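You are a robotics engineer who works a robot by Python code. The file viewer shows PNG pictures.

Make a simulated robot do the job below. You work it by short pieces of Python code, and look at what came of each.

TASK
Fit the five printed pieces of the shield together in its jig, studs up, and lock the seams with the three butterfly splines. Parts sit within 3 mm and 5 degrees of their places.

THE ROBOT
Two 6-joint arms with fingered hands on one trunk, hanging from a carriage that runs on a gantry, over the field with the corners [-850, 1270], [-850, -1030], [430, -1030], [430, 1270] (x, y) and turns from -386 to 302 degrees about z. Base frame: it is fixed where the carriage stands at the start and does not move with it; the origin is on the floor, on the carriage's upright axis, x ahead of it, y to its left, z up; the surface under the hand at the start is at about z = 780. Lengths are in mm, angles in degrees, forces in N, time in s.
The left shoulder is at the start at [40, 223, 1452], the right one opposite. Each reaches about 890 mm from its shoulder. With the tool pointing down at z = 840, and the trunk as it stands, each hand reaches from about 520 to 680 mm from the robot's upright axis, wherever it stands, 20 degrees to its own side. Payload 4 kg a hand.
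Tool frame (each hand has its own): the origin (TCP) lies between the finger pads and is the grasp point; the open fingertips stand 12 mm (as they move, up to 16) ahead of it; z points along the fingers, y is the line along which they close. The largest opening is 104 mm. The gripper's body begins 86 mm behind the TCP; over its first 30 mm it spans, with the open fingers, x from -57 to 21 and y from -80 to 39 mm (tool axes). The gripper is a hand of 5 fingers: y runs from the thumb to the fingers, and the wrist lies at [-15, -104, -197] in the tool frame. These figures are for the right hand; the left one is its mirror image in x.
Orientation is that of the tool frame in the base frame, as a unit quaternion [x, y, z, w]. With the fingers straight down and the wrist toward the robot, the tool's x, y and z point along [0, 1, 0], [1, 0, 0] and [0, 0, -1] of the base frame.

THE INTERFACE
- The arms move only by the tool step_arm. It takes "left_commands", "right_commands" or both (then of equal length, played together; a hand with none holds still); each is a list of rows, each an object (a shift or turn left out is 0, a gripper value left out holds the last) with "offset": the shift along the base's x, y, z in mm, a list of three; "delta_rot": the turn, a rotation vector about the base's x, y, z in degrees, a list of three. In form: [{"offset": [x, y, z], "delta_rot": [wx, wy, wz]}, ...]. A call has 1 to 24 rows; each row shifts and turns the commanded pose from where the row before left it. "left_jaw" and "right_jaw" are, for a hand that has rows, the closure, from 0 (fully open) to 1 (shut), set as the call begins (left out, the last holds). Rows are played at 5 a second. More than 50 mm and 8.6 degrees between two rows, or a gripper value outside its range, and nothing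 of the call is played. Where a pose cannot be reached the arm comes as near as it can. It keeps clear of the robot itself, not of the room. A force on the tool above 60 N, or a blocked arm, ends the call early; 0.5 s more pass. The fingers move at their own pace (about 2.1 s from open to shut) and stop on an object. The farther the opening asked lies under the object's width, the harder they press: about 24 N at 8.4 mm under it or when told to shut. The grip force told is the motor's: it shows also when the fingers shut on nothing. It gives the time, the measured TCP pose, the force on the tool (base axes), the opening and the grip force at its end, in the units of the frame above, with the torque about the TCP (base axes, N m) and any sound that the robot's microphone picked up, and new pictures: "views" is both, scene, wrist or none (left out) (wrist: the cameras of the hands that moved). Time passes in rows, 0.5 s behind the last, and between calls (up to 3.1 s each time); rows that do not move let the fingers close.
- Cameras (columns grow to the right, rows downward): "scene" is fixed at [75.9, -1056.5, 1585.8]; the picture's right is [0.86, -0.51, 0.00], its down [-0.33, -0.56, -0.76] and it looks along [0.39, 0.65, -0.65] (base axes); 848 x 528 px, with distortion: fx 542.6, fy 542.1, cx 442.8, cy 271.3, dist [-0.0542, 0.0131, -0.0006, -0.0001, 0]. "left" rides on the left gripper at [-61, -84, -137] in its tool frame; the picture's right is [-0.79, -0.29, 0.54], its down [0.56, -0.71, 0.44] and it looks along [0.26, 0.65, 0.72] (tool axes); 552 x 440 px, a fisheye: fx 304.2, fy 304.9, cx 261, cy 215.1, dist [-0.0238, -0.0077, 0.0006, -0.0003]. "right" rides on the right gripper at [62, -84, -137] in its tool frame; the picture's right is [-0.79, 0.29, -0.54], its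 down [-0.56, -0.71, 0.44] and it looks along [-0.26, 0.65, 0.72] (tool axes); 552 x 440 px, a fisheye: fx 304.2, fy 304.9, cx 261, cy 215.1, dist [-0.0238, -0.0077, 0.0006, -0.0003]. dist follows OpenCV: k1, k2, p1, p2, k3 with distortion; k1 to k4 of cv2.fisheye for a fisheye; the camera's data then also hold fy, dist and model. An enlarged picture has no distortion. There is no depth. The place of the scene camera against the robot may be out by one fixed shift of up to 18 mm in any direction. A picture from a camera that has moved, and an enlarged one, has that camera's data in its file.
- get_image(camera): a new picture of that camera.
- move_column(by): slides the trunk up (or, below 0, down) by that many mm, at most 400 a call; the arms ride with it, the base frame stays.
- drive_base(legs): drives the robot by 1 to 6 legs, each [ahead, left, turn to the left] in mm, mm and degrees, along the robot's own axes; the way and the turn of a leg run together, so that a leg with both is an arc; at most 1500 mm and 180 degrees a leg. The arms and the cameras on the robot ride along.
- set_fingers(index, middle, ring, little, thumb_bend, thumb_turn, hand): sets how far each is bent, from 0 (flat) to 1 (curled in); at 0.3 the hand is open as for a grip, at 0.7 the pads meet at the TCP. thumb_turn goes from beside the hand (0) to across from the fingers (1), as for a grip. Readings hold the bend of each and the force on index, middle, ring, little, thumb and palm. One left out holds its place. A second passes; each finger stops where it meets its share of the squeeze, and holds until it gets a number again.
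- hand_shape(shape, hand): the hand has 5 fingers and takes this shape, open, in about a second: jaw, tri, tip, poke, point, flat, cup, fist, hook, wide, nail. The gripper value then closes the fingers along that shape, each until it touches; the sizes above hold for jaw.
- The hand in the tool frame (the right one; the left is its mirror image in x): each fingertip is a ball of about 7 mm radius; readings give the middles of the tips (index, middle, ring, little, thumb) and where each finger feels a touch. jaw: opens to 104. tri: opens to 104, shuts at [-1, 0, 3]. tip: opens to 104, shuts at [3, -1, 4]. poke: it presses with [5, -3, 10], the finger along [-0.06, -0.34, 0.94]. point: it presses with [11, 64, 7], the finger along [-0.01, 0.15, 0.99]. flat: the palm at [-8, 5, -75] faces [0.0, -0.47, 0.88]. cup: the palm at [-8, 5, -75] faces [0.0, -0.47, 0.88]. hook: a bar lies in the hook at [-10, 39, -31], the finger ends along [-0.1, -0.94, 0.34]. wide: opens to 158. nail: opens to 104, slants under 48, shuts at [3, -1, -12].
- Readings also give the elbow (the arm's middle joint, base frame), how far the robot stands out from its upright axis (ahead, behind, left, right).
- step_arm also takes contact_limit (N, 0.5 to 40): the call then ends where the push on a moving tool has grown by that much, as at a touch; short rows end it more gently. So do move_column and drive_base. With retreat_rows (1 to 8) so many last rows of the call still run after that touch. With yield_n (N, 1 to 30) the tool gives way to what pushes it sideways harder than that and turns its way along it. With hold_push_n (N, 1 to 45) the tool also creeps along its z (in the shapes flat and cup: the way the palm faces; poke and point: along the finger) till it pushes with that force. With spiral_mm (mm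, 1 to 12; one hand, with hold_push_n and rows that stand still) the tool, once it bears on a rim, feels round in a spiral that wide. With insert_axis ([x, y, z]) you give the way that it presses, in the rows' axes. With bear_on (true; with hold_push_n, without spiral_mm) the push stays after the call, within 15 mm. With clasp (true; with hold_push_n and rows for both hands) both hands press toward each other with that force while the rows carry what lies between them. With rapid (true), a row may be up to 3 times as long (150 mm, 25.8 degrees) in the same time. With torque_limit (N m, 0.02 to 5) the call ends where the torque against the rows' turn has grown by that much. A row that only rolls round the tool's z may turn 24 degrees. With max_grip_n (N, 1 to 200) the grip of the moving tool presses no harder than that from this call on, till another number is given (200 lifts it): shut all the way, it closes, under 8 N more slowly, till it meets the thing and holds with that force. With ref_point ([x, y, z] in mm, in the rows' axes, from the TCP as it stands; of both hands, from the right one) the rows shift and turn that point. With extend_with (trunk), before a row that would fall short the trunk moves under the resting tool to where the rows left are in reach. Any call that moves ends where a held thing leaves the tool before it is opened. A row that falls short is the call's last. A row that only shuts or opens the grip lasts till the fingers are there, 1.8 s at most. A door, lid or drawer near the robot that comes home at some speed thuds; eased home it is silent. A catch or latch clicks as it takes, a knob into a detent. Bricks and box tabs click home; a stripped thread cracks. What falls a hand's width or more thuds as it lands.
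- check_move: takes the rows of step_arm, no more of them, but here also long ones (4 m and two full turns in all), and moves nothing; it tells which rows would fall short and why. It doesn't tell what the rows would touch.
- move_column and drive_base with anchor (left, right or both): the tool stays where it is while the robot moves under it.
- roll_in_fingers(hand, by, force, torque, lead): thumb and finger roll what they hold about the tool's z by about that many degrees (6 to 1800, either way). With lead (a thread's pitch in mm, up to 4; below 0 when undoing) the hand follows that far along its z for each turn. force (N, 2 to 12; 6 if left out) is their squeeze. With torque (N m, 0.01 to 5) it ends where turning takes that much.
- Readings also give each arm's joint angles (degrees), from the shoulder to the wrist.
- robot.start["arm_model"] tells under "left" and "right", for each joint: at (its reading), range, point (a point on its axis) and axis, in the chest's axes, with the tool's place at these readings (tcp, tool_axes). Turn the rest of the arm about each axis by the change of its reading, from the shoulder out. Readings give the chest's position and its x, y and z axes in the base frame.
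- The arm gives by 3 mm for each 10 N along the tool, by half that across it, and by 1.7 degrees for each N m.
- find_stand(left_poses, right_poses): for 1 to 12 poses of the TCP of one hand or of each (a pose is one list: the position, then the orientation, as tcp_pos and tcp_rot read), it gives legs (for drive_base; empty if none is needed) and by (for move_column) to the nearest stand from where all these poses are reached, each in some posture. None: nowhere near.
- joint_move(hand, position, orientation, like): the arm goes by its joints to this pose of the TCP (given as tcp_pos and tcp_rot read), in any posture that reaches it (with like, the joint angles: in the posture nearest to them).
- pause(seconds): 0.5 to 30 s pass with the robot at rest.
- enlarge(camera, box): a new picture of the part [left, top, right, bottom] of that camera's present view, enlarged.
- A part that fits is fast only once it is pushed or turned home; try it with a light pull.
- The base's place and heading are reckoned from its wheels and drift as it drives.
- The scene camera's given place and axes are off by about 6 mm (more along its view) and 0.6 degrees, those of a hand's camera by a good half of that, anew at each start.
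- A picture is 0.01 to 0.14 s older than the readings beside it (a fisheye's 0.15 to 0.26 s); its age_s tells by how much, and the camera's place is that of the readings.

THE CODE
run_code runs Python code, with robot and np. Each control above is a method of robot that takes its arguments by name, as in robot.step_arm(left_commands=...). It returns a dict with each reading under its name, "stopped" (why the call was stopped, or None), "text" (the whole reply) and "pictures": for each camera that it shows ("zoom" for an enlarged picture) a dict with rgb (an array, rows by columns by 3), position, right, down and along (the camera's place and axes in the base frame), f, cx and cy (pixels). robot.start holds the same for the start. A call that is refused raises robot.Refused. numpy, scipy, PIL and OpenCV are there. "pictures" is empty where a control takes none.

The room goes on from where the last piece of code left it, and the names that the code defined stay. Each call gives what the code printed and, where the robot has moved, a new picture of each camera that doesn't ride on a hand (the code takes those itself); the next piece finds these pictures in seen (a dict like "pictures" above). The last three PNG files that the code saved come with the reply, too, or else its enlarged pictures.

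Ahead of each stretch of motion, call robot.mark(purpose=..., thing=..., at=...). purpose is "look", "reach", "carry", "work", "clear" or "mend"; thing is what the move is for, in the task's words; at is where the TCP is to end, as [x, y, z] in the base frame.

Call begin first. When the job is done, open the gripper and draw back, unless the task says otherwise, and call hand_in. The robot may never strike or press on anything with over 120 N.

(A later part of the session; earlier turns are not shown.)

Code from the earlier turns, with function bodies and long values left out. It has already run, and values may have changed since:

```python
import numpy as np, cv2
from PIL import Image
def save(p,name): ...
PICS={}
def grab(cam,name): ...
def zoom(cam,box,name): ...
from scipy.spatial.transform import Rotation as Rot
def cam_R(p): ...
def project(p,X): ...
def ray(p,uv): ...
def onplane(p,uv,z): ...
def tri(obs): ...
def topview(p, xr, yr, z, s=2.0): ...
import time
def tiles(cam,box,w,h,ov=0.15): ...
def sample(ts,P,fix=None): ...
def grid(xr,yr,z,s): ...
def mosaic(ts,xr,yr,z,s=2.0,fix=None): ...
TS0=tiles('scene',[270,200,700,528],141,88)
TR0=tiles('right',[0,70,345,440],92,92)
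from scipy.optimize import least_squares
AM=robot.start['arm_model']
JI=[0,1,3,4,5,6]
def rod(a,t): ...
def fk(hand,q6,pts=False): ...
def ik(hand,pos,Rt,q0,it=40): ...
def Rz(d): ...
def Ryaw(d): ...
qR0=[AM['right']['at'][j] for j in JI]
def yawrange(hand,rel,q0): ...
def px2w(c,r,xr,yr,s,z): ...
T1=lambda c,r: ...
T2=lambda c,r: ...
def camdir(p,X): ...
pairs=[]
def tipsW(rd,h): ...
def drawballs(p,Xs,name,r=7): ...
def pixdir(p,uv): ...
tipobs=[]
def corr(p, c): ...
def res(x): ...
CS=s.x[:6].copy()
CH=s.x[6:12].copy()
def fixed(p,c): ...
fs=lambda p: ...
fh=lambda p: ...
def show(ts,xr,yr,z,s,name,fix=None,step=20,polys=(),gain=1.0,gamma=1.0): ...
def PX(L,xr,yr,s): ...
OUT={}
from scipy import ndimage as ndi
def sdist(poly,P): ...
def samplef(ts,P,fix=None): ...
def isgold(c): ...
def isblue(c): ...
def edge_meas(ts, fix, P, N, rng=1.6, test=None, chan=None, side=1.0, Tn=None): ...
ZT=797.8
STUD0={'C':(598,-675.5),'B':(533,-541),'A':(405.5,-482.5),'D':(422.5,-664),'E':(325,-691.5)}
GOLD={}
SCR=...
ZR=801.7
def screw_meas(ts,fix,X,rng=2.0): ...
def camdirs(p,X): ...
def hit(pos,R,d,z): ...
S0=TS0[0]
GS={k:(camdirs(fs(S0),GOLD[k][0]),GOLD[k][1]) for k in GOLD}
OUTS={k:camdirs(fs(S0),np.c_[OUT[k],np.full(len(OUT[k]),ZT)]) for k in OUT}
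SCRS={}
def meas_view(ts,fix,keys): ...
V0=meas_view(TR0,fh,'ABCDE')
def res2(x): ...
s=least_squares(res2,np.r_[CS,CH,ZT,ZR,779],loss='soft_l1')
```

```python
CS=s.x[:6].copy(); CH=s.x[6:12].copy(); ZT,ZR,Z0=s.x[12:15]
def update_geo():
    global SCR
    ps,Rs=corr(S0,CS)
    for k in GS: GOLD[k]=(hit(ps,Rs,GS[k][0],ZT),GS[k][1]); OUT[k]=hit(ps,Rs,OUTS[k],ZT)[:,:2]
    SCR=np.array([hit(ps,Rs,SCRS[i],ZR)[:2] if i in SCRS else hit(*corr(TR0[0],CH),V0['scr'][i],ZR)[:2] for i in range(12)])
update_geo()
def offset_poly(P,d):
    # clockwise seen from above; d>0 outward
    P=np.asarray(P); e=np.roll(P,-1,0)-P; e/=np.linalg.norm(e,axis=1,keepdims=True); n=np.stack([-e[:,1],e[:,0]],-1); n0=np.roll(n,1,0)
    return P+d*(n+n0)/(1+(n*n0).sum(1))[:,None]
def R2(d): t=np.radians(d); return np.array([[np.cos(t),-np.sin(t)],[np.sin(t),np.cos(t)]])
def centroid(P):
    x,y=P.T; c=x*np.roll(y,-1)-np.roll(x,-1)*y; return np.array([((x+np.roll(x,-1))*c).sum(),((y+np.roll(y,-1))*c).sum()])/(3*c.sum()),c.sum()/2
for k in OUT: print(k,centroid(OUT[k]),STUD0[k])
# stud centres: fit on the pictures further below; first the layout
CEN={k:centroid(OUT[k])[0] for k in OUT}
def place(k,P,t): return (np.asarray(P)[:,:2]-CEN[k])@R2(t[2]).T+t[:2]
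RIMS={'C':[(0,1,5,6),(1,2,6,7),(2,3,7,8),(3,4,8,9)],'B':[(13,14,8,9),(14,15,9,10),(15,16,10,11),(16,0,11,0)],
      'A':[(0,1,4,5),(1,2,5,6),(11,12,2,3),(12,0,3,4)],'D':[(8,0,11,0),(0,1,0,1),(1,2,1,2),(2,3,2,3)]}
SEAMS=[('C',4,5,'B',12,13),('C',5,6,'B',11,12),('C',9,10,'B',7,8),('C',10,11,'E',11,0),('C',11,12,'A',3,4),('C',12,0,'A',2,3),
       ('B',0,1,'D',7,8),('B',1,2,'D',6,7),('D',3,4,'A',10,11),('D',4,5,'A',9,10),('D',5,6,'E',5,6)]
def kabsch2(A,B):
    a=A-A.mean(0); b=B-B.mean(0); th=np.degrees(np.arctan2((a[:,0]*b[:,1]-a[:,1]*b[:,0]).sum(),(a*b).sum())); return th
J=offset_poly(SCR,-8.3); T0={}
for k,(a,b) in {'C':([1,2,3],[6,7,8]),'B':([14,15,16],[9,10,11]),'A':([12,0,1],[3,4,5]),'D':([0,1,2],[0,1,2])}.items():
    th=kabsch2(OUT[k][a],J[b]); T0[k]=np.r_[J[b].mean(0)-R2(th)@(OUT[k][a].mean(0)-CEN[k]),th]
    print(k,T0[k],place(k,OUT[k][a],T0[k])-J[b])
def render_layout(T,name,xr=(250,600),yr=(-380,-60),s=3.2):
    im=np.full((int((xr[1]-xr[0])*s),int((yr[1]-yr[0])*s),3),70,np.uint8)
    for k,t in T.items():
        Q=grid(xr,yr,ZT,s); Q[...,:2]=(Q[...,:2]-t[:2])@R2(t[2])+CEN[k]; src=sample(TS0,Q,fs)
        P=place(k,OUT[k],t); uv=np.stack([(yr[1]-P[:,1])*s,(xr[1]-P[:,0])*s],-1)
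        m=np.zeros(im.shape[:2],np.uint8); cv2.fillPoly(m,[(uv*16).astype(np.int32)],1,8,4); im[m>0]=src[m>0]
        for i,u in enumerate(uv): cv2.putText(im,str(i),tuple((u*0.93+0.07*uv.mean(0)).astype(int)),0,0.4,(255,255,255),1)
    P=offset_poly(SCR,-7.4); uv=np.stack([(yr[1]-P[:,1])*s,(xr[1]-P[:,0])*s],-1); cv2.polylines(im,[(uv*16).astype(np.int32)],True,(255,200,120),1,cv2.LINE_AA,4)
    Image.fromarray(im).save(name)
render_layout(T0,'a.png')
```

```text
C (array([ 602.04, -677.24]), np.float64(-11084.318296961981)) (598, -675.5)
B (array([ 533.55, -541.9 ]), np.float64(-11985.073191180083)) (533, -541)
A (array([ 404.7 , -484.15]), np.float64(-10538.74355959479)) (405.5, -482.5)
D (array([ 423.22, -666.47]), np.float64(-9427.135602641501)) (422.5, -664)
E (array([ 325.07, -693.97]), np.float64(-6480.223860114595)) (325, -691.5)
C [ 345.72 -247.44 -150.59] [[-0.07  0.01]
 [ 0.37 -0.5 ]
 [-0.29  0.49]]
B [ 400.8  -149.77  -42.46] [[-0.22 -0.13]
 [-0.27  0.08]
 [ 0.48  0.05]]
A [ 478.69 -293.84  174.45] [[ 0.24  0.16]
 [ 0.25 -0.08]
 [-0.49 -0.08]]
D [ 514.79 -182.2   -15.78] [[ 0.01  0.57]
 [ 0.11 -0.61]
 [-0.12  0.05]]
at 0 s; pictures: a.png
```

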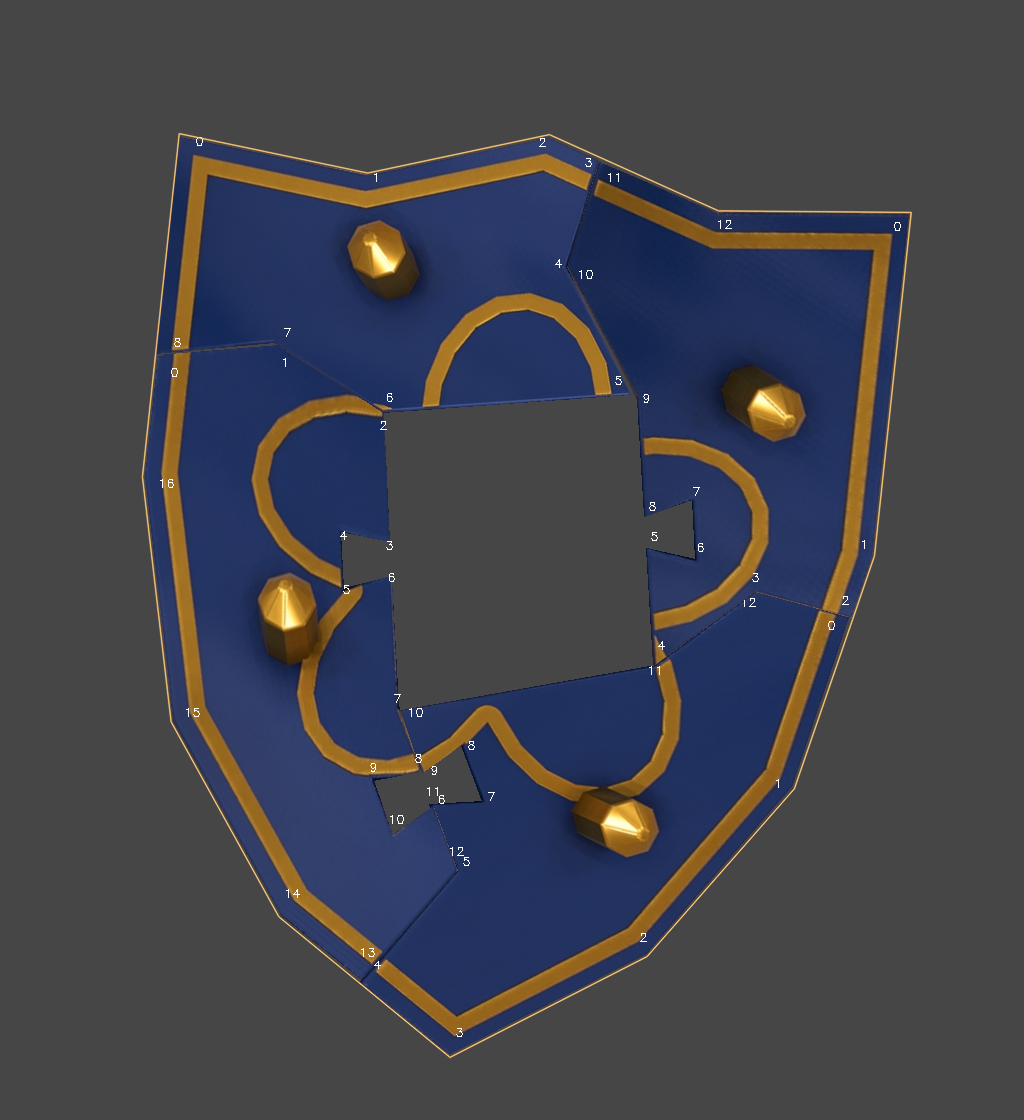

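```python
def profile(ts,fix,A,B,z,f0,f1,u):
    t=(B-A)/np.linalg.norm(B-A); n=np.array([-t[1],t[0]]); L=np.linalg.norm(B-A)
    ss=np.arange(f0*L,f1*L,0.25); Q=A+ss[:,None,None]*t+u[None,:,None]*n; Q=np.concatenate([Q,np.full(Q.shape[:2]+(1,),z)],-1)
    C,ok=samplef(ts,Q,fix); return C
# strips along every edge: edge straightened, 3 mm to either side
def strips(k,name):
    P=OUT[k]; rows=[]; u=np.arange(-2.5,2.5001,0.05)
    for i in range(len(P)):
        C=profile(TS0,fs,P[i],P[(i+1)%len(P)],ZT,0,1,u).transpose(1,0,2)[::-1]
        C=cv2.resize(C,(300,len(u)),interpolation=cv2.INTER_AREA); C=(255*(C/255).clip(0,1)**0.6).astype(np.uint8).copy()
        for c in (0,140,280): C[50,c:c+20]=(255,0,0)
        cv2.putText(C,k+str(i),(3,95),0,0.45,(255,255,255),1); rows.append(np.pad(C,((2,2),(2,2),(0,0))))
    while len(rows)%4: rows.append(rows[0]*0)
    return np.vstack([np.hstack(rows[i:i+4]) for i in range(0,len(rows),4)])
Image.fromarray(np.vstack([strips('C',0),strips('B',0)])).save('a.png')
Image.fromarray(np.vstack([strips('A',0),strips('D',0),strips('E',0)])).save('b.png')
```

```text
at 0 s; pictures: a.png, b.png
```

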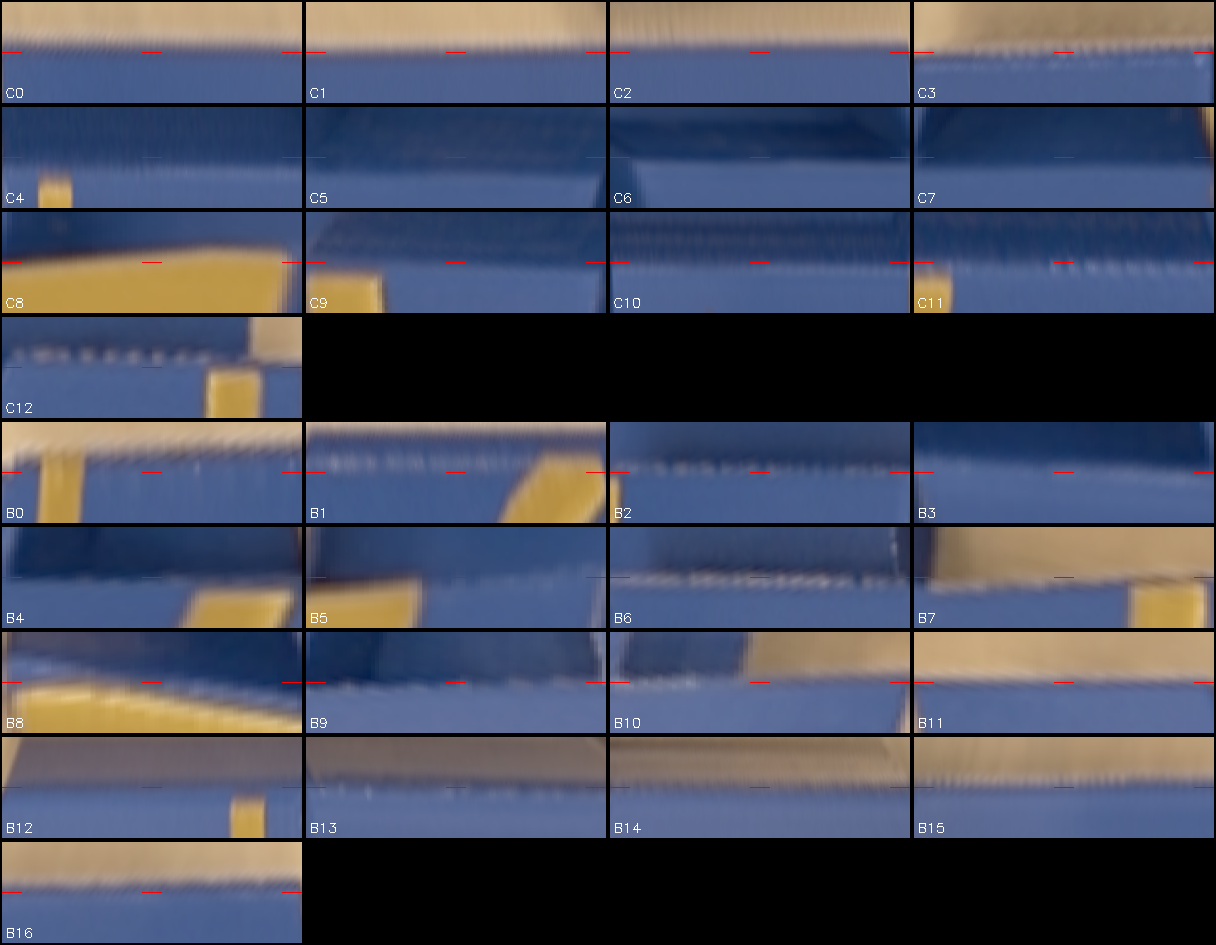

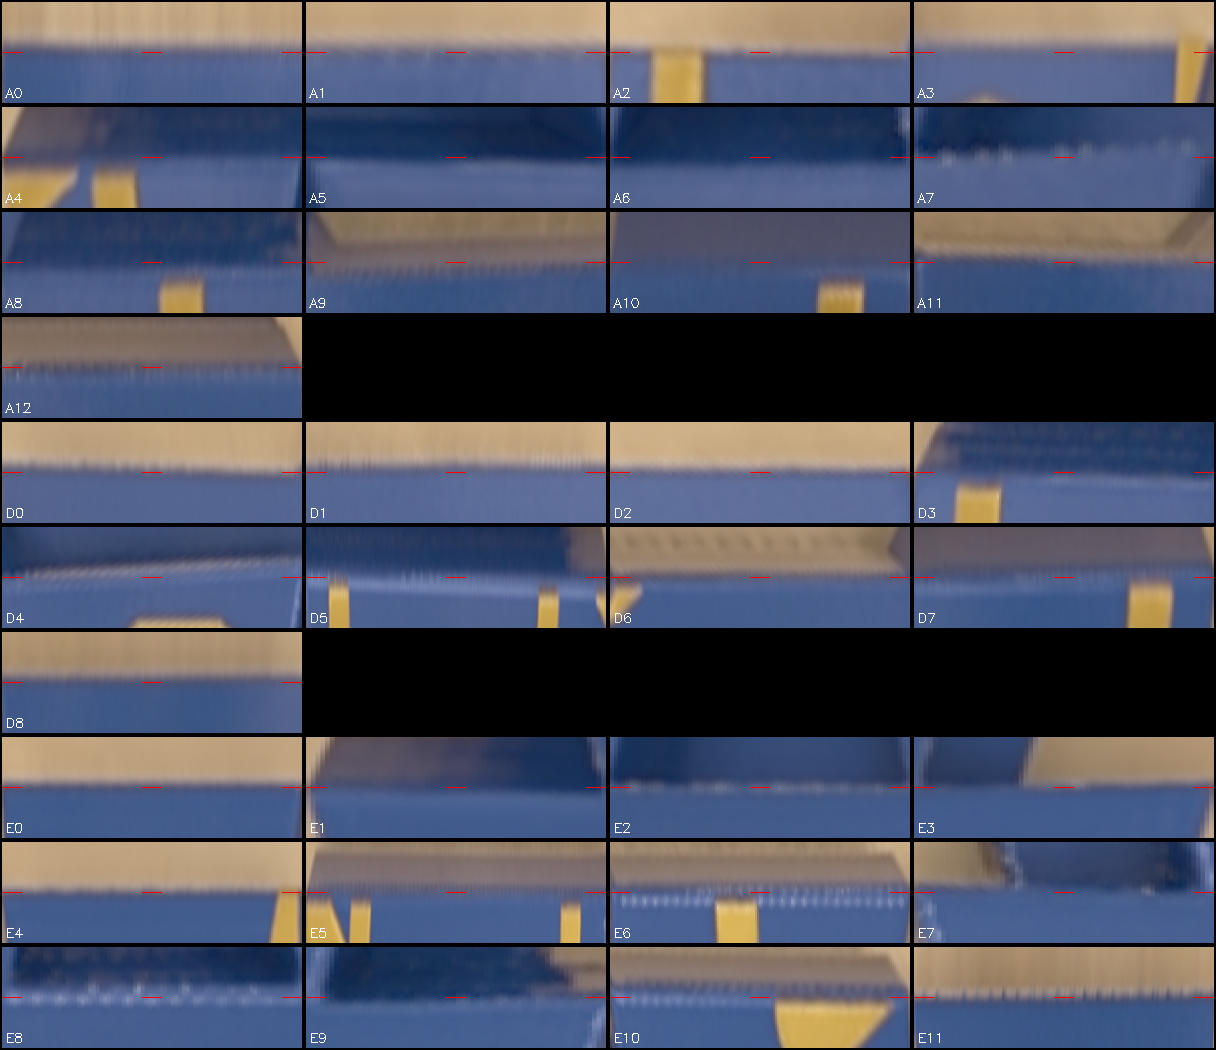

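```python
EO={'C':[(.35,.25),(.1,.3),(.3,.3),(-.1,.3),(-.4,-.5),(-.4,-.9),(-.1,-.3),(-.5,-.3),(0,.7),(0,-.3),(-.2,-.1),(-.1,-.1),(.7,.3)],
'B':[(.6,1.2),(.7,.7),(.4,.2),(.7,-.2),(0,-.2),(-.2,.5),(-.1,-.1),(-.6,-.1),(1.2,-.7),(-.3,0),(0,.3),(0,0),(0,-.1),(.1,0),(0,0),(.1,.3),(.4,.6)],
'A':[(.35,.3),(.35,.35),(.25,-.1),(.35,.45),(-.2,-.2),(-.1,-.3),(-.4,-.2),(.1,.6),(-.3,-.2),(-.5,0),(-.3,-.3),(.4,0),(-.1,0)],
'D':[(.3,-.1),(.3,.4),(.2,.1),(0,-.3),(.2,1.0),(.1,-.3),(.1,.15),(.1,.3),(.25,.25)],
'E':[(.1,.15),(0,-.3),(.1,0),(.1,.1),(.1,.1),(0,0),(0,0),(.3,.1),(.3,.3),(-.2,0),(.1,-.1),(.1,.2)]}
OUT_raw={k:v.copy() for k,v in OUT.items()}
for k in OUT:
    P=OUT_raw[k]; n_=len(P); L=[]
    for i in range(n_):
        A,B=P[i],P[(i+1)%n_]; t=(B-A)/np.linalg.norm(B-A); n=np.array([-t[1],t[0]]); L.append((A+EO[k][i][0]*n,B+EO[k][i][1]*n))
    V=[]
    for i in range(n_):
        (a,b),(c,d)=L[i-1],L[i]; w=np.linalg.solve(np.c_[b-a,c-d],c-a); V.append(a+w[0]*(b-a))
    OUTS[k]=camdirs(fs(S0),np.c_[np.array(V),np.full(n_,ZT)])
def update_geo():
    global SCR
    ps,Rs=corr(S0,CS)
    for k in GS: GOLD[k]=(hit(ps,Rs,GS[k][0],ZT),GS[k][1]); OUT[k]=hit(ps,Rs,OUTS[k],ZT-0.55)[:,:2]; CEN[k]=centroid(OUT[k])[0]
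    SCR=np.array([hit(ps,Rs,SCRS[i],ZR)[:2] if i in SCRS else hit(*corr(TR0[0],CH),V0['scr'][i],ZR)[:2] for i in range(12)])
update_geo()
SEAMS=[('C',4,5,'B',12,13),('C',5,6,'B',11,12),('C',9,10,'B',7,8),('C',10,11,'E',11,0),('C',11,12,'A',3,4),('C',12,0,'A',2,3),
       ('B',0,1,'D',7,8),('B',1,2,'D',6,7),('D',3,4,'A',10,11),('D',4,5,'A',9,10),('D',5,6,'E',5,6),
       ('B',2,3,'E',4,5),('B',6,7,'E',0,1),('A',8,9,'E',6,7),('A',4,5,'E',10,11)]
def ldist(A,B,P):
    t=(B-A)/np.linalg.norm(B-A); return (P-A)@np.array([-t[1],t[0]])
KS='CBDAE'
def gaps(T):
    P={k:place(k,OUT[k],T[k]) for k in T}; rim={}; seam={}
    for k in RIMS:
        if k in P:
            for a,b,c,d in RIMS[k]: rim[(k,a)]=-ldist(SCR[c],SCR[d],P[k][[a,b]])
    for k,a,b,m,c,d in SEAMS:
        if k in P and m in P: seam[(k,a,m)]=ldist(P[k][a],P[k][b],P[m][[d,c]])
    return rim,seam
def res3(x):
    T={k:x[3*i:3*i+3] for i,k in enumerate(KS)}; rim,seam=gaps(T)
    return np.concatenate([v-x[15] for v in rim.values()]+[v-x[16] for v in seam.values()])
T0['E']=np.array([434,-222,87.])
s3=least_squares(res3,np.r_[np.concatenate([T0[k] for k in KS]),8,0.6],loss='soft_l1',f_scale=0.2)
TGT={k:s3.x[3*i:3*i+3].copy() for i,k in enumerate(KS)}; print(TGT,s3.x[15:],np.std(s3.fun))
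rim,seam=gaps(TGT)
for k,v in rim.items(): print(k,v-7.4)
for k,v in seam.items(): print(k,v)
render_layout(TGT,'a.png')
POCK={'CB':(('C',[6,7,8,9]),('B',[8,9,10,11])),'BE':(('B',[3,4,5,6]),('E',[1,2,3,4])),'AE':(('A',[5,6,7,8]),('E',[7,8,9,10]))}
def pocket(nm,T):
    (k,a),(m,b)=POCK[nm]; P=place(k,OUT[k],T[k])[a]; Q=place(m,OUT[m],T[m])[b]
    e1=(P[1]+P[2])/2; e2=(Q[1]+Q[2])/2; c=(e1+e2)/2; ax=(e2-e1)/np.linalg.norm(e2-e1)
    return c,np.degrees(np.arctan2(ax[1],ax[0])),np.vstack([P,Q])
for nm in POCK:
    c,th,P=pocket(nm,TGT); print(nm,c,th); print(((P-c)@R2(th)).T)
```

```text
{'C': array([ 345.11, -248.18, -150.77]), 'B': array([ 400.64, -149.11,  -42.52]), 'D': array([ 515.52, -182.43,  -15.77]), 'A': array([ 479.26, -294.66,  174.38]), 'E': array([ 429.4 , -221.27,   86.93])} [7.4 1.1] 0.13560139157825304
('C', 0) [0.14 0.  ]
('C', 1) [-0.06 -0.14]
('C', 2) [0.   0.09]
('C', 3) [0.12 0.05]
('B', 13) [ 0.18 -0.24]
('B', 14) [-0.05 -0.2 ]
('B', 15) [0.01 0.01]
('B', 16) [-0.04  0.01]
('A', 0) [-0.08  0.02]
('A', 1) [ 0.02 -0.01]
('A', 11) [-0.01 -0.17]
('A', 12) [ 0.02 -0.01]
('D', 8) [-0.05  0.2 ]
('D', 0) [-0.02  0.04]
('D', 1) [-0.01 -0.03]
('D', 2) [0.07 0.08]
('C', 4, 'B') [1.13 0.74]
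('C', 5, 'B') [0.89 1.04]
('C', 9, 'B') [1.37 1.03]
('C', 10, 'E') [1.28 1.08]
('C', 11, 'A') [1.3  1.12]
('C', 12, 'A') [0.98 1.12]
('B', 0, 'D') [1.12 1.11]
('B', 1, 'D') [0.95 0.93]
('D', 3, 'A') [1.14 1.23]
('D', 4, 'A') [0.74 0.94]
('D', 5, 'E') [1.05 1.36]
('B', 2, 'E') [1.04 1.11]
('B', 6, 'E') [1.27 1.18]
('A', 8, 'E') [0.93 1.06]
('A', 4, 'E') [1.28 1.43]
CB [ 352.45 -193.45] 109.942235643936
[[ -0.4  -15.95 -15.53  -0.72   0.65  15.82  15.66   0.64]
 [  4.57   9.61  -9.61  -5.16  -5.22  -9.65   9.65   4.88]]
BE [ 424.86 -181.96] -88.13306149396405
[[ -0.46 -15.84 -15.72  -0.53   0.73  15.92  15.64   0.64]
 [  4.52   9.3   -9.3   -5.18  -5.05  -9.71   9.71   4.88]]
AE [ 434.23 -261.68] 93.14023357125177
[[ -0.7  -15.87 -15.71  -0.5    0.43  15.87  15.72   0.73]
 [  4.89   9.7   -9.7   -4.81  -5.09  -9.95   9.95   4.93]]
at 0 s; pictures: a.png
```

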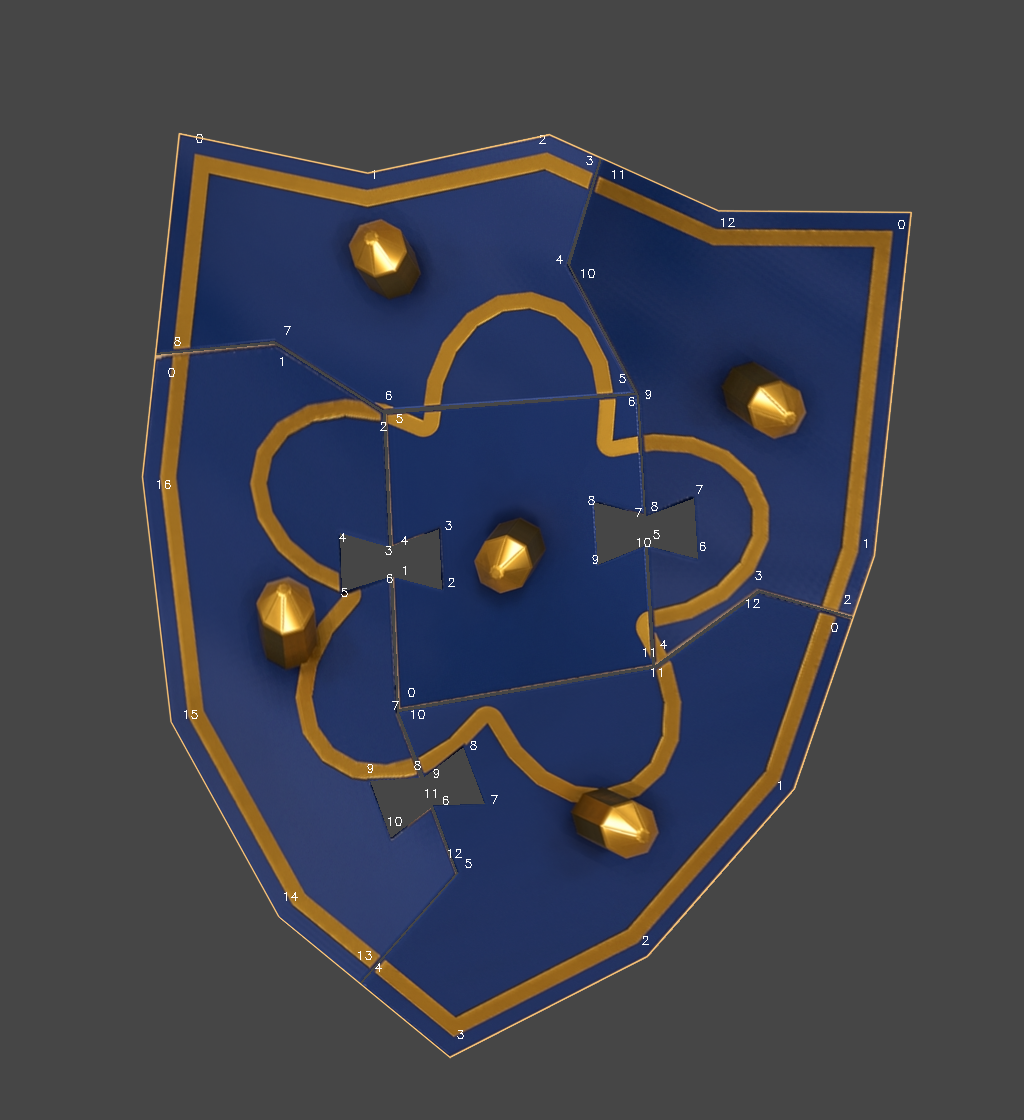

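```python
def octa(c,th,R=9.0): a=np.radians(th+22.5+45*np.arange(8)); return np.c_[c[0]+R*np.cos(a),c[1]+R*np.sin(a)]
ims=[]
for ts,fx in ((TS0,fs),(TR0,fh)):
    row=[]
    for k in KS:
        c=CEN[k]; row.append(show(ts,(c[0]-15,c[0]+15),(c[1]-15,c[1]+15),ZT+11,9,None,fx,step=5,gamma=0.7,polys=[(np.array([c+[.3,0],c+[0,.3],c-[.3,0],c-[0,.3]]),(255,0,0))])[:269,:269])
    ims.append(np.hstack(row))
Image.fromarray(np.vstack(ims)).save('a.png'); print(CEN)
sp=fs(PICS['scene0'])
# wall foot, shelf
print('wall foot',onplane(sp,[(425,166),(678,402)],Z0))
def onx(p,uv,x): d=ray(p,uv); return p['position']+d*((x-p['position'][0])/d[:,0])[:,None]
print('shelf back',onx(sp,[(677,183),(478,68),(757,307),(437,88)],690))
ims=[]
for ts,fx in ((TS0,fs),(TR0,fh)):
    row=[]
    for c in [(250,-455),(302,-512),(302,-592)]:
        row.append(show(ts,(c[0]-22,c[0]+22),(c[1]-22,c[1]+22),803,9,None,fx,step=5,gamma=0.9))
    ims.append(np.hstack(row))
Image.fromarray(np.vstack(ims)).save('b.png')
```

```text
{'C': array([ 602.62, -676.61]), 'B': array([ 534.27, -541.  ]), 'A': array([ 405.02, -483.45]), 'D': array([ 423.52, -666.17]), 'E': array([ 325.27, -693.64])}
wall foot [[ 734.57  166.88  778.09]
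 [ 720.87 -784.03  778.09]]
shelf back [[ 690.   -663.71 1172.97]
 [ 690.   -149.44 1172.71]
 [ 690.   -837.43 1073.84]
 [ 690.     18.26 1072.39]]
at 0 s; pictures: a.png, b.png
```

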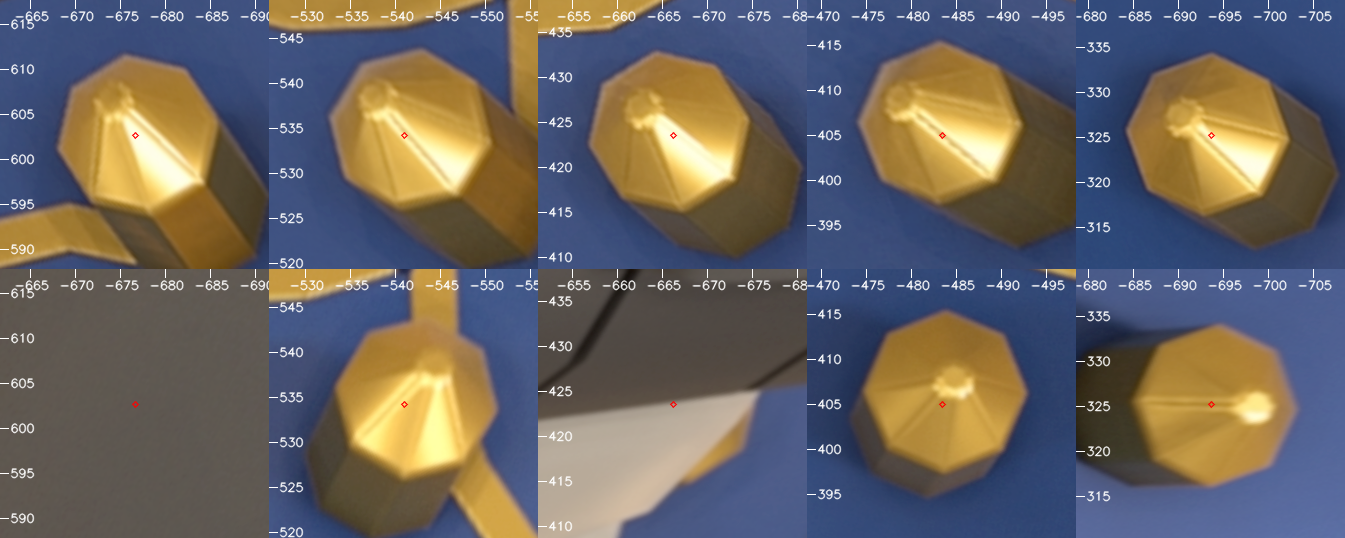

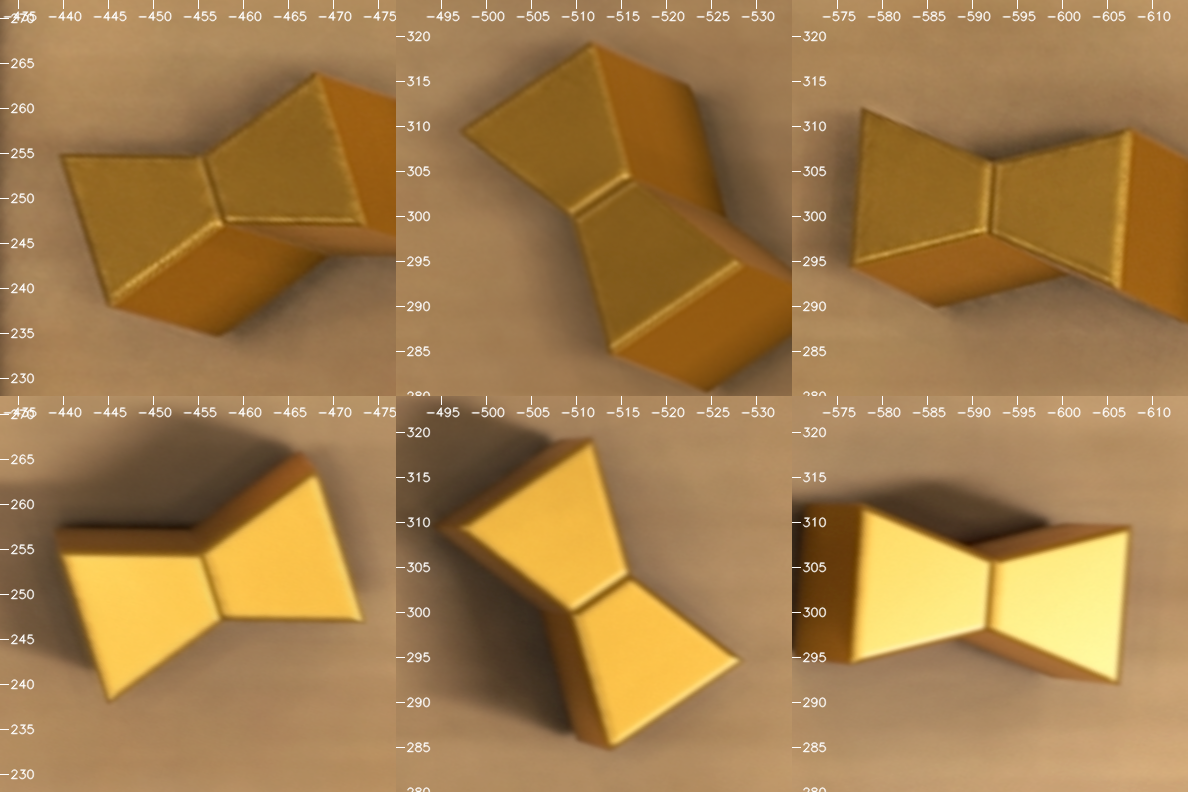

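```python
STUD={'C':np.array([602.4,-677.2]),'B':np.array([534.7,-541.95]),'D':np.array([423.6,-666.0]),'A':np.array([406.15,-483.6]),'E':np.array([325.15,-693.5])}
SPL={'S1':np.array([250.97,-456.7,-72.4]),'S2':np.array([302.17,-512.85,34.2]),'S3':np.array([302.0,-592.2,-95.0])}
def rodv(a,t):
    K=np.array([[0,-a[2],a[1]],[a[2],0,-a[0]],[-a[1],a[0],0]]); return np.eye(3)+np.sin(t)[:,None,None]*K+(1-np.cos(t))[:,None,None]*(K@K)
def fkv(Q,hand='right'):
    m=AM[hand]; n=len(Q); R=np.tile(np.eye(3),(n,1,1)); t=np.zeros((n,3)); P=[];A=[]
    for i,j in enumerate(JI):
        a=np.array(m['axis'][j]); a=a/np.linalg.norm(a); p=np.array(m['point'][j])
        P.append(R@p+t); A.append(R@a); Rj=rodv(a,np.radians(Q[:,i]-m['at'][j])); t=t+np.einsum('nij,nj->ni',R,p-Rj@p); R=R@Rj
    return R@np.array(m['tcp'])+t,R@np.array(m['tool_axes']).T,np.stack(P,1),np.stack(A,1)
RG=np.array([AM['right']['range'][j] for j in JI])
def ikv(pos,Rt,Q,it=12):
    Q=Q.copy()
    for _ in range(it):
        p,R,P,A=fkv(Q); e=np.c_[pos-p,200*Rot.from_matrix(Rt@R.transpose(0,2,1)).as_rotvec()]
        Jm=np.concatenate([np.cross(A,p[:,None]-P),200*A],2)  # n,6(joint),6
        dq=np.degrees(np.linalg.solve(Jm@Jm.transpose(0,2,1)+9*np.eye(6),(Jm@e[...,None]))[...,0]); dq*=np.minimum(1,20/np.maximum(1e-9,np.abs(dq).max(1)))[:,None]
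        Q=np.clip(Q+dq,RG[:,0],RG[:,1])
    sv=np.linalg.svd(Jm,compute_uv=False)[:,-1]
    return Q,np.linalg.norm(e,axis=1),np.minimum(Q-RG[:,0],RG[:,1]-Q).min(1),sv,P
cands=np.array([(bx,by,th,cz) for bx in range(-60,201,20) for by in range(-360,-19,20) for th in (-30,-15,0,15) for cz in (1330,1360,1390,1420,1452)],float)
def rel(c,P,yaw):
    Rb=Rot.from_euler('z',-c[:,2:3],degrees=True).as_matrix()
    return np.einsum('nij,nj->ni',Rb,np.array(P)-c[:,[0,1,3]]),Rb@Ryaw(yaw)
def score_path(c,P0,y0,P1,y1,n=8):
    Q=np.tile(np.array(qR0,float),(len(c),1)); mid=(np.array(P0)+P1)/2+[0,0,50]; ym=(y0+y1)/2
    Qm=ikv(*rel(c,mid,0),Q,16)[0]; Qm=ikv(*rel(c,mid,ym),Qm,8)[0]; sc=np.full(len(c),1e9)
    for P,y in ((P0,y0),(P1,y1)):
        Q=Qm
        for f in (0,.25,.5,.75,1,2):
            X=np.array(P,float) if f==2 else mid+(np.array(P)+[0,0,50]-mid)*f
            Q,e,mg,sv,_=ikv(*rel(c,X,ym+(y-ym)*min(f,1)),Q,5)
            sc=np.minimum(sc,np.where(e<1,np.minimum(mg*3,sv),-1))
    return sc
t=time.time(); SC={}
for k in KS:
    P0=[*STUD[k],810]; P1=[*place(k,[STUD[k]],TGT[k])[0],817]; d=TGT[k][2]
    opts=[(y1-d,y1) for y1 in 16.3+45*np.arange(-3,3) if abs(y1-d)<125]
    if k=='A': opts+=[(y1-d+360,y1) for y1 in 16.3+45*np.arange(-3,3) if abs(y1-d+360)<125]
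    SC[k]=(opts,np.array([score_path(cands,P0,a,P1,b) for a,b in opts]))
for sname,nm,a,b in [('S1','CB',17.6,19.9),('S2','BE',-55.8,1.9),('S3','AE',-5,3.1)]:
    SC[sname]=([(a,b)],np.array([score_path(cands,[*SPL[sname][:2],803],a,[*pocket(nm,TGT)[0],818],b)]))
print(time.time()-t)
best=np.array([v[1].max(0) for v in SC.values()]); tot=best.min(0)
for i in np.argsort(-tot)[:14]: print(cands[i],best[:,i].round(0),[tuple(np.round(SC[k][0][SC[k][1][:,i].argmax()]).astype(int).tolist()) for k in KS])
```

```text
150.85797357559204
[ -60. -360.  -30. 1330.] [-1. -1. -1. -1. -1. -1. -1. -1.] [(32, -119), (-76, -119), (-103, -119), (-113, 61), (-116, -29)]
[ -60. -360.  -30. 1360.] [-1. -1. -1. -1. -1. -1. -1. -1.] [(32, -119), (-76, -119), (-103, -119), (-113, 61), (-116, -29)]
[ -60. -360.  -30. 1390.] [-1. -1. -1. -1. -1. -1. -1. -1.] [(32, -119), (-76, -119), (-103, -119), (-113, 61), (-116, -29)]
[ -60. -360.  -30. 1420.] [-1. -1. -1. -1. -1. -1. -1. -1.] [(32, -119), (-76, -119), (-103, -119), (-113, 61), (-116, -29)]
[ -60. -360.  -30. 1452.] [-1. -1. -1. -1. -1. -1. -1. -1.] [(32, -119), (-76, -119), (-103, -119), (-113, 61), (-116, -29)]
[ -60. -360.  -15. 1330.] [-1. -1. -1. -1. -1. -1. -1. -1.] [(32, -119), (-76, -119), (-103, -119), (-113, 61), (-116, -29)]
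[ -60. -360.  -15. 1360.] [-1. -1. -1. -1. -1. -1. -1. -1.] [(32, -119), (-76, -119), (-103, -119), (-113, 61), (-116, -29)]
[ -60. -360.  -15. 1390.] [-1. -1. -1. -1. -1. -1. -1. -1.] [(32, -119), (-76, -119), (-103, -119), (-113, 61), (-116, -29)]
[ -60. -360.  -15. 1420.] [-1. -1. -1. -1. -1. -1. -1. -1.] [(32, -119), (-76, -119), (-103, -119), (-113, 61), (-116, -29)]
[ -60. -360.  -15. 1452.] [-1. -1. -1. -1. -1. -1. -1. -1.] [(32, -119), (-76, -119), (-103, -119), (-113, 61), (-116, -29)]
[ -60. -360.    0. 1330.] [-1. -1. -1. -1. -1. -1. -1. -1.] [(32, -119), (-76, -119), (-103, -119), (-113, 61), (-116, -29)]
[ -60. -360.    0. 1360.] [-1. -1. -1. -1. -1. -1. -1. -1.] [(32, -119), (-76, -119), (-103, -119), (-113, 61), (-116, -29)]
[ -60. -360.    0. 1390.] [-1. -1. -1. -1. -1. -1. -1. -1.] [(32, -119), (-76, -119), (-103, -119), (-113, 61), (-116, -29)]
[ -60. -360.    0. 1420.] [-1. -1. -1. -1. -1. -1. -1. -1.] [(32, -119), (-76, -119), (-103, -119), (-113, 61), (-116, -29)]
at 0 s; pictures: none, as the robot has not moved
```

```python
print([(k,int((b>0).sum()),b.max().round(0)) for k,b in zip(SC,best)])
cnt=(best>10).sum(0)+np.where(best>10,best,1e3).min(0)/2000
for i in np.argsort(-cnt)[:25]: print(cands[i],best[:,i].round(0),[tuple(np.round(SC[k][0][SC[k][1][:,i].argmax()]).astype(int).tolist()) for k in KS])
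```

```text
[('C', 0, np.float64(-1.0)), ('B', 250, np.float64(39.0)), ('D', 1144, np.float64(46.0)), ('A', 2198, np.float64(76.0)), ('E', 1076, np.float64(72.0)), ('S1', 127, np.float64(37.0)), ('S2', 206, np.float64(63.0)), ('S3', 342, np.float64(47.0))]
[ -60.  -20.   15. 1452.] [-1. 12. 25. 65. 56. 20. 63. 12.] [(32, -119), (-31, -74), (-58, -74), (-113, 61), (-71, 16)]
[ -60.  -40.   15. 1452.] [-1. 13. 42. 63. 63. 25. 54. 10.] [(32, -119), (-31, -74), (-58, -74), (-113, 61), (-71, 16)]
[ -60. -120.   15. 1452.] [-1.  5. 27. 49. 48. 22. 20. 26.] [(32, -119), (-76, -119), (-13, -29), (-113, 61), (-71, 16)]
[ -60. -100.   15. 1452.] [-1. 10. 30. 52. 57. 32. 28. 20.] [(32, -119), (-76, -119), (-13, -29), (-113, 61), (-71, 16)]
[ -40. -120.   15. 1452.] [-1.  1. 24. 50. 44. 17. 16. 16.] [(32, -119), (-76, -119), (-13, -29), (-68, 106), (-71, 16)]
[ -40.  -60.   15. 1452.] [-1. 15. 34. 55. 68. 25. 41. -1.] [(32, -119), (-76, -119), (-58, -74), (-113, 61), (-71, 16)]
[ -60.  -60.   15. 1420.] [-1. 15. 35. 45. 72. 15. 42. -1.] [(32, -119), (-76, -119), (-58, -74), (-68, 106), (-71, 16)]
[ -60. -120.   15. 1420.] [-1.  1. 29. 56. 46. 16. 15. 19.] [(32, -119), (-76, -119), (32, 16), (-68, 106), (-71, 16)]
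[ -60.  -80.   15. 1452.] [-1.  3. 29. 55. 67. 37. 36. 14.] [(32, -119), (-31, -74), (-58, -74), (-113, 61), (-71, 16)]
[ -60.  -20.    0. 1390.] [-1. -1. 14. 57. 48. 29. 15. 46.] [(32, -119), (-76, -119), (-13, -29), (-113, 61), (-71, 16)]
[ -60. -140.   15. 1452.] [-1. -1. 22. 46. 39. 12. 13. 29.] [(32, -119), (-76, -119), (-13, -29), (-113, 61), (-71, 16)]
[ -20.  -20.    0. 1420.] [-1. -1. 12. 63. 48. 29. 14. 38.] [(32, -119), (-76, -119), (-13, -29), (-113, 61), (-71, 16)]
[ -20.  -60.   15. 1452.] [-1. 11. 31. 54. 68. 13. 37. -1.] [(32, -119), (-76, -119), (-58, -74), (-68, 106), (-71, 16)]
[  20.  -20.    0. 1452.] [-1. -1. 11. 72. 48. 31. 14. 30.] [(32, -119), (-76, -119), (-13, -29), (-113, 61), (-71, 16)]
[ -60.  -40.    0. 1420.] [-1. -1. 12. 62. 41. 22. 11. 46.] [(32, -119), (-76, -119), (-13, -29), (-113, 61), (-26, 61)]
[ -60.  -80.   15. 1420.] [-1. 11. 32. 50. 66. 30. 33. -1.] [(32, -119), (-76, -119), (-13, -29), (-68, 106), (-71, 16)]
[ -40.  -20.    0. 1390.] [-1. -1. 11. 52. 47. 27. 12. 42.] [(32, -119), (-76, -119), (-13, -29), (-113, 61), (-71, 16)]
[ -60.  -60.   15. 1452.] [-1.  8. 37. 59. 69. 32. 45. 10.] [(32, -119), (-31, -74), (-58, -74), (-113, 61), (-71, 16)]
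[ -20.  -20.    0. 1452.] [-1. -1. 10. 65. 50. 34. 19. 35.] [(32, -119), (-76, -119), (-58, -74), (-113, 61), (-71, 16)]
[ -20.  -40.    0. 1452.] [-1. -1. 11. 68. 40. 22. 10. 38.] [(32, -119), (-76, -119), (-13, -29), (-113, 61), (-71, 16)]
[ -40.  -80.   15. 1452.] [-1. 10. 29. 51. 64. 34. 32. -1.] [(32, -119), (-76, -119), (-58, -74), (-113, 61), (-71, 16)]
[ -40.  -40.   15. 1452.] [-1. 10. 39. 59. 63. 17. 51. -1.] [(32, -119), (-76, -119), (-58, -74), (-113, 61), (-71, 16)]
[ -20.  -80.   15. 1452.] [-1.  6. 26. 58. 61. 25. 28. -1.] [(32, -119), (-76, -119), (-58, -74), (-68, 106), (-71, 16)]
[ -60.  -20.    0. 1452.] [-1. -1. -1. 28. 49. 37. 24. 39.] [(32, -119), (-76, -119), (-103, -119), (-113, 61), (-71, 16)]
[ -40. -100.   15. 1452.] [-1.  6. 29. 48. 54. 27. 24.  4.] [(32, -119), (-76, -119), (-13, -29), (-113, 61), (-71, 16)]
at 0 s; pictures: none, as the robot has not moved
```

```python
print('door foot',onplane(sp,[(128,277),(235,243)],0),'table corners',onplane(sp,[(226,217),(405,165),(683,405)],Z0))
CZ=(1360,1400,1440,1480,1520)
cands=np.array([(bx,by,th,cz) for bx in range(-180,61,30) for by in range(-240,41,30) for th in (-15,0,15,30) for cz in CZ],float)
def score_pose(c,P,y):
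    Q=np.tile(np.array(qR0,float),(len(c),1)); X=np.array(P,float)
    Q=ikv(*rel(c,X+[0,0,50],0),Q,12)[0]
    for f in (0.33,0.66): Q=ikv(*rel(c,X+[0,0,50],y*f),Q,3)[0]
    Q,e,mg,sv,_=ikv(*rel(c,X+[0,0,50],y),Q,7); s1=np.where(e<1,np.minimum(mg*4,sv),-1)
    Q,e,mg,sv,_=ikv(*rel(c,X,y),Q,6); s2=np.where(e<1,np.minimum(mg*4,sv),-1)
    return np.minimum(s1,s2),Q
t=time.time(); SP={}
for k in KS:
    P0=[*STUD[k],810]; P1=[*place(k,[STUD[k]],TGT[k])[0],817]; d=TGT[k][2]
    opts=[(y1-d,y1) for y1 in 16.3+45*np.arange(-3,3) if abs(y1-d)<125]
    if k=='A': opts+=[(y1-d+360,y1) for y1 in 16.3+45*np.arange(-3,3) if abs(y1-d+360)<125]
    SP[k]=(opts,np.array([[score_pose(cands,P0,a)[0],score_pose(cands,P1,b)[0]] for a,b in opts]))
for sname,nm,a,b in [('S1','CB',17.6,19.9),('S2','BE',-55.8,1.9),('S3','AE',-5,3.1)]:
    SP[sname]=([(a,b)],np.array([[score_pose(cands,[*SPL[sname][:2],803],a)[0],score_pose(cands,[*pocket(nm,TGT)[0],818],b)[0]]]))
print(time.time()-t)
def tasksc(k):
    v=SP[k][1]; return v[:,1] if k=='C' else np.minimum(v[:,0]*1.3,v[:,1])
best=np.array([tasksc(k).max(0) for k in SP]); tot=best.min(0)
for i in np.argsort(-tot)[:10]: print(cands[i],best[:,i].round(0),[tuple(np.round(SP[k][0][tasksc(k)[:,i].argmax()]).astype(int).tolist()) for k in KS])
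print('column free per task')
b2=best.reshape(len(SP),-1,len(CZ)); tot=b2.max(2).min(0)
for i in np.argsort(-tot)[:10]: print(cands[i*len(CZ),:3],b2[:,i].max(1).round(0),np.array(CZ)[b2[:,i].argmax(1)])
```

```text
door foot [[-229.58 1184.67    0.  ]
 [ 251.78 1191.39    0.  ]] table corners [[ 168.22  196.64  778.09]
 [ 686.83  201.23  778.09]
 [ 723.55 -793.12  778.09]]
51.355693340301514
[-180. -210.   30. 1400.] [53. 36. 46. 33. 78. 66. 70. 41.] [(122, -29), (-31, -74), (-13, -29), (112, -74), (-71, 16)]
[-150. -210.   30. 1440.] [47. 31. 38. 56. 71. 58. 64. 33.] [(122, -29), (14, -29), (-13, -29), (-113, 61), (-71, 16)]
[-180. -240.   30. 1440.] [45. 28. 30. 56. 66. 55. 61. 52.] [(122, -29), (14, -29), (32, 16), (-113, 61), (-71, 16)]
[-150. -210.   30. 1400.] [40. 27. 48. 62. 69. 53. 60. 30.] [(122, -29), (-31, -74), (-13, -29), (112, -74), (-71, 16)]
[-180. -180.   30. 1400.] [68. 45. 45. 40. 74. 54. 79. 27.] [(122, -29), (-31, -74), (-13, -29), (-113, 61), (-116, -29)]
[-180. -240.   30. 1400.] [39. 27. 41. 38. 80. 50. 58. 57.] [(122, -29), (14, -29), (32, 16), (112, -74), (-71, 16)]
[-150. -240.   30. 1440.] [34. 23. 38. 51. 68. 43. 52. 46.] [(122, -29), (14, -29), (32, 16), (-113, 61), (-71, 16)]
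[-120. -210.   30. 1440.] [35. 22. 42. 60. 71. 45. 53. 26.] [(122, -29), (-31, -74), (-13, -29), (112, -74), (-71, 16)]
[-120. -240.   30. 1480.] [37. 20. 34. 63. 54. 38. 48. 22.] [(32, -119), (14, -29), (32, 16), (-113, 61), (-71, 16)]
[-150. -240.   30. 1400.] [27. 20. 55. 63. 76. 37. 47. 51.] [(77, -74), (-31, -74), (-13, -29), (112, -74), (-71, 16)]
column free per task
[-180. -210.   30.] [62. 36. 46. 61. 78. 66. 70. 41.] [1480 1400 1400 1360 1400 1400 1400 1440]
[-150. -210.   30.] [58. 31. 48. 67. 71. 58. 64. 33.] [1520 1440 1400 1360 1440 1440 1440 1440]
[-150. -240.   30.] [48. 29. 55. 69. 76. 49. 52. 51.] [1520 1360 1400 1360 1400 1480 1440 1400]
[-180. -180.   30.] [73. 45. 45. 53. 74. 55. 83. 29.] [1480 1400 1400 1440 1400 1440 1360 1440]
[ 0. 30. 15.] [82. 32. 44. 71. 67. 29. 74. 36.] [1520 1400 1360 1400 1400 1480 1440 1480]
[-180. -240.   30.] [56. 28. 44. 64. 80. 55. 61. 57.] [1520 1440 1360 1360 1400 1440 1440 1400]
[60.  0. 15.] [64. 40. 46. 79. 67. 42. 52. 27.] [1400 1360 1440 1440 1440 1520 1480 1520]
[-120.    0.   15.] [91. 38. 60. 67. 72. 33. 85. 27.] [1360 1360 1360 1360 1400 1440 1400 1440]
[-120. -210.   30.] [50. 29. 45. 77. 71. 45. 53. 26.] [1520 1400 1400 1400 1440 1440 1440 1440]
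[-120.  -30.   15.] [83. 25. 63. 65. 88. 43. 83. 31.] [1400 1360 1360 1400 1400 1440 1400 1440]
at 0 s; pictures: none, as the robot has not moved
```

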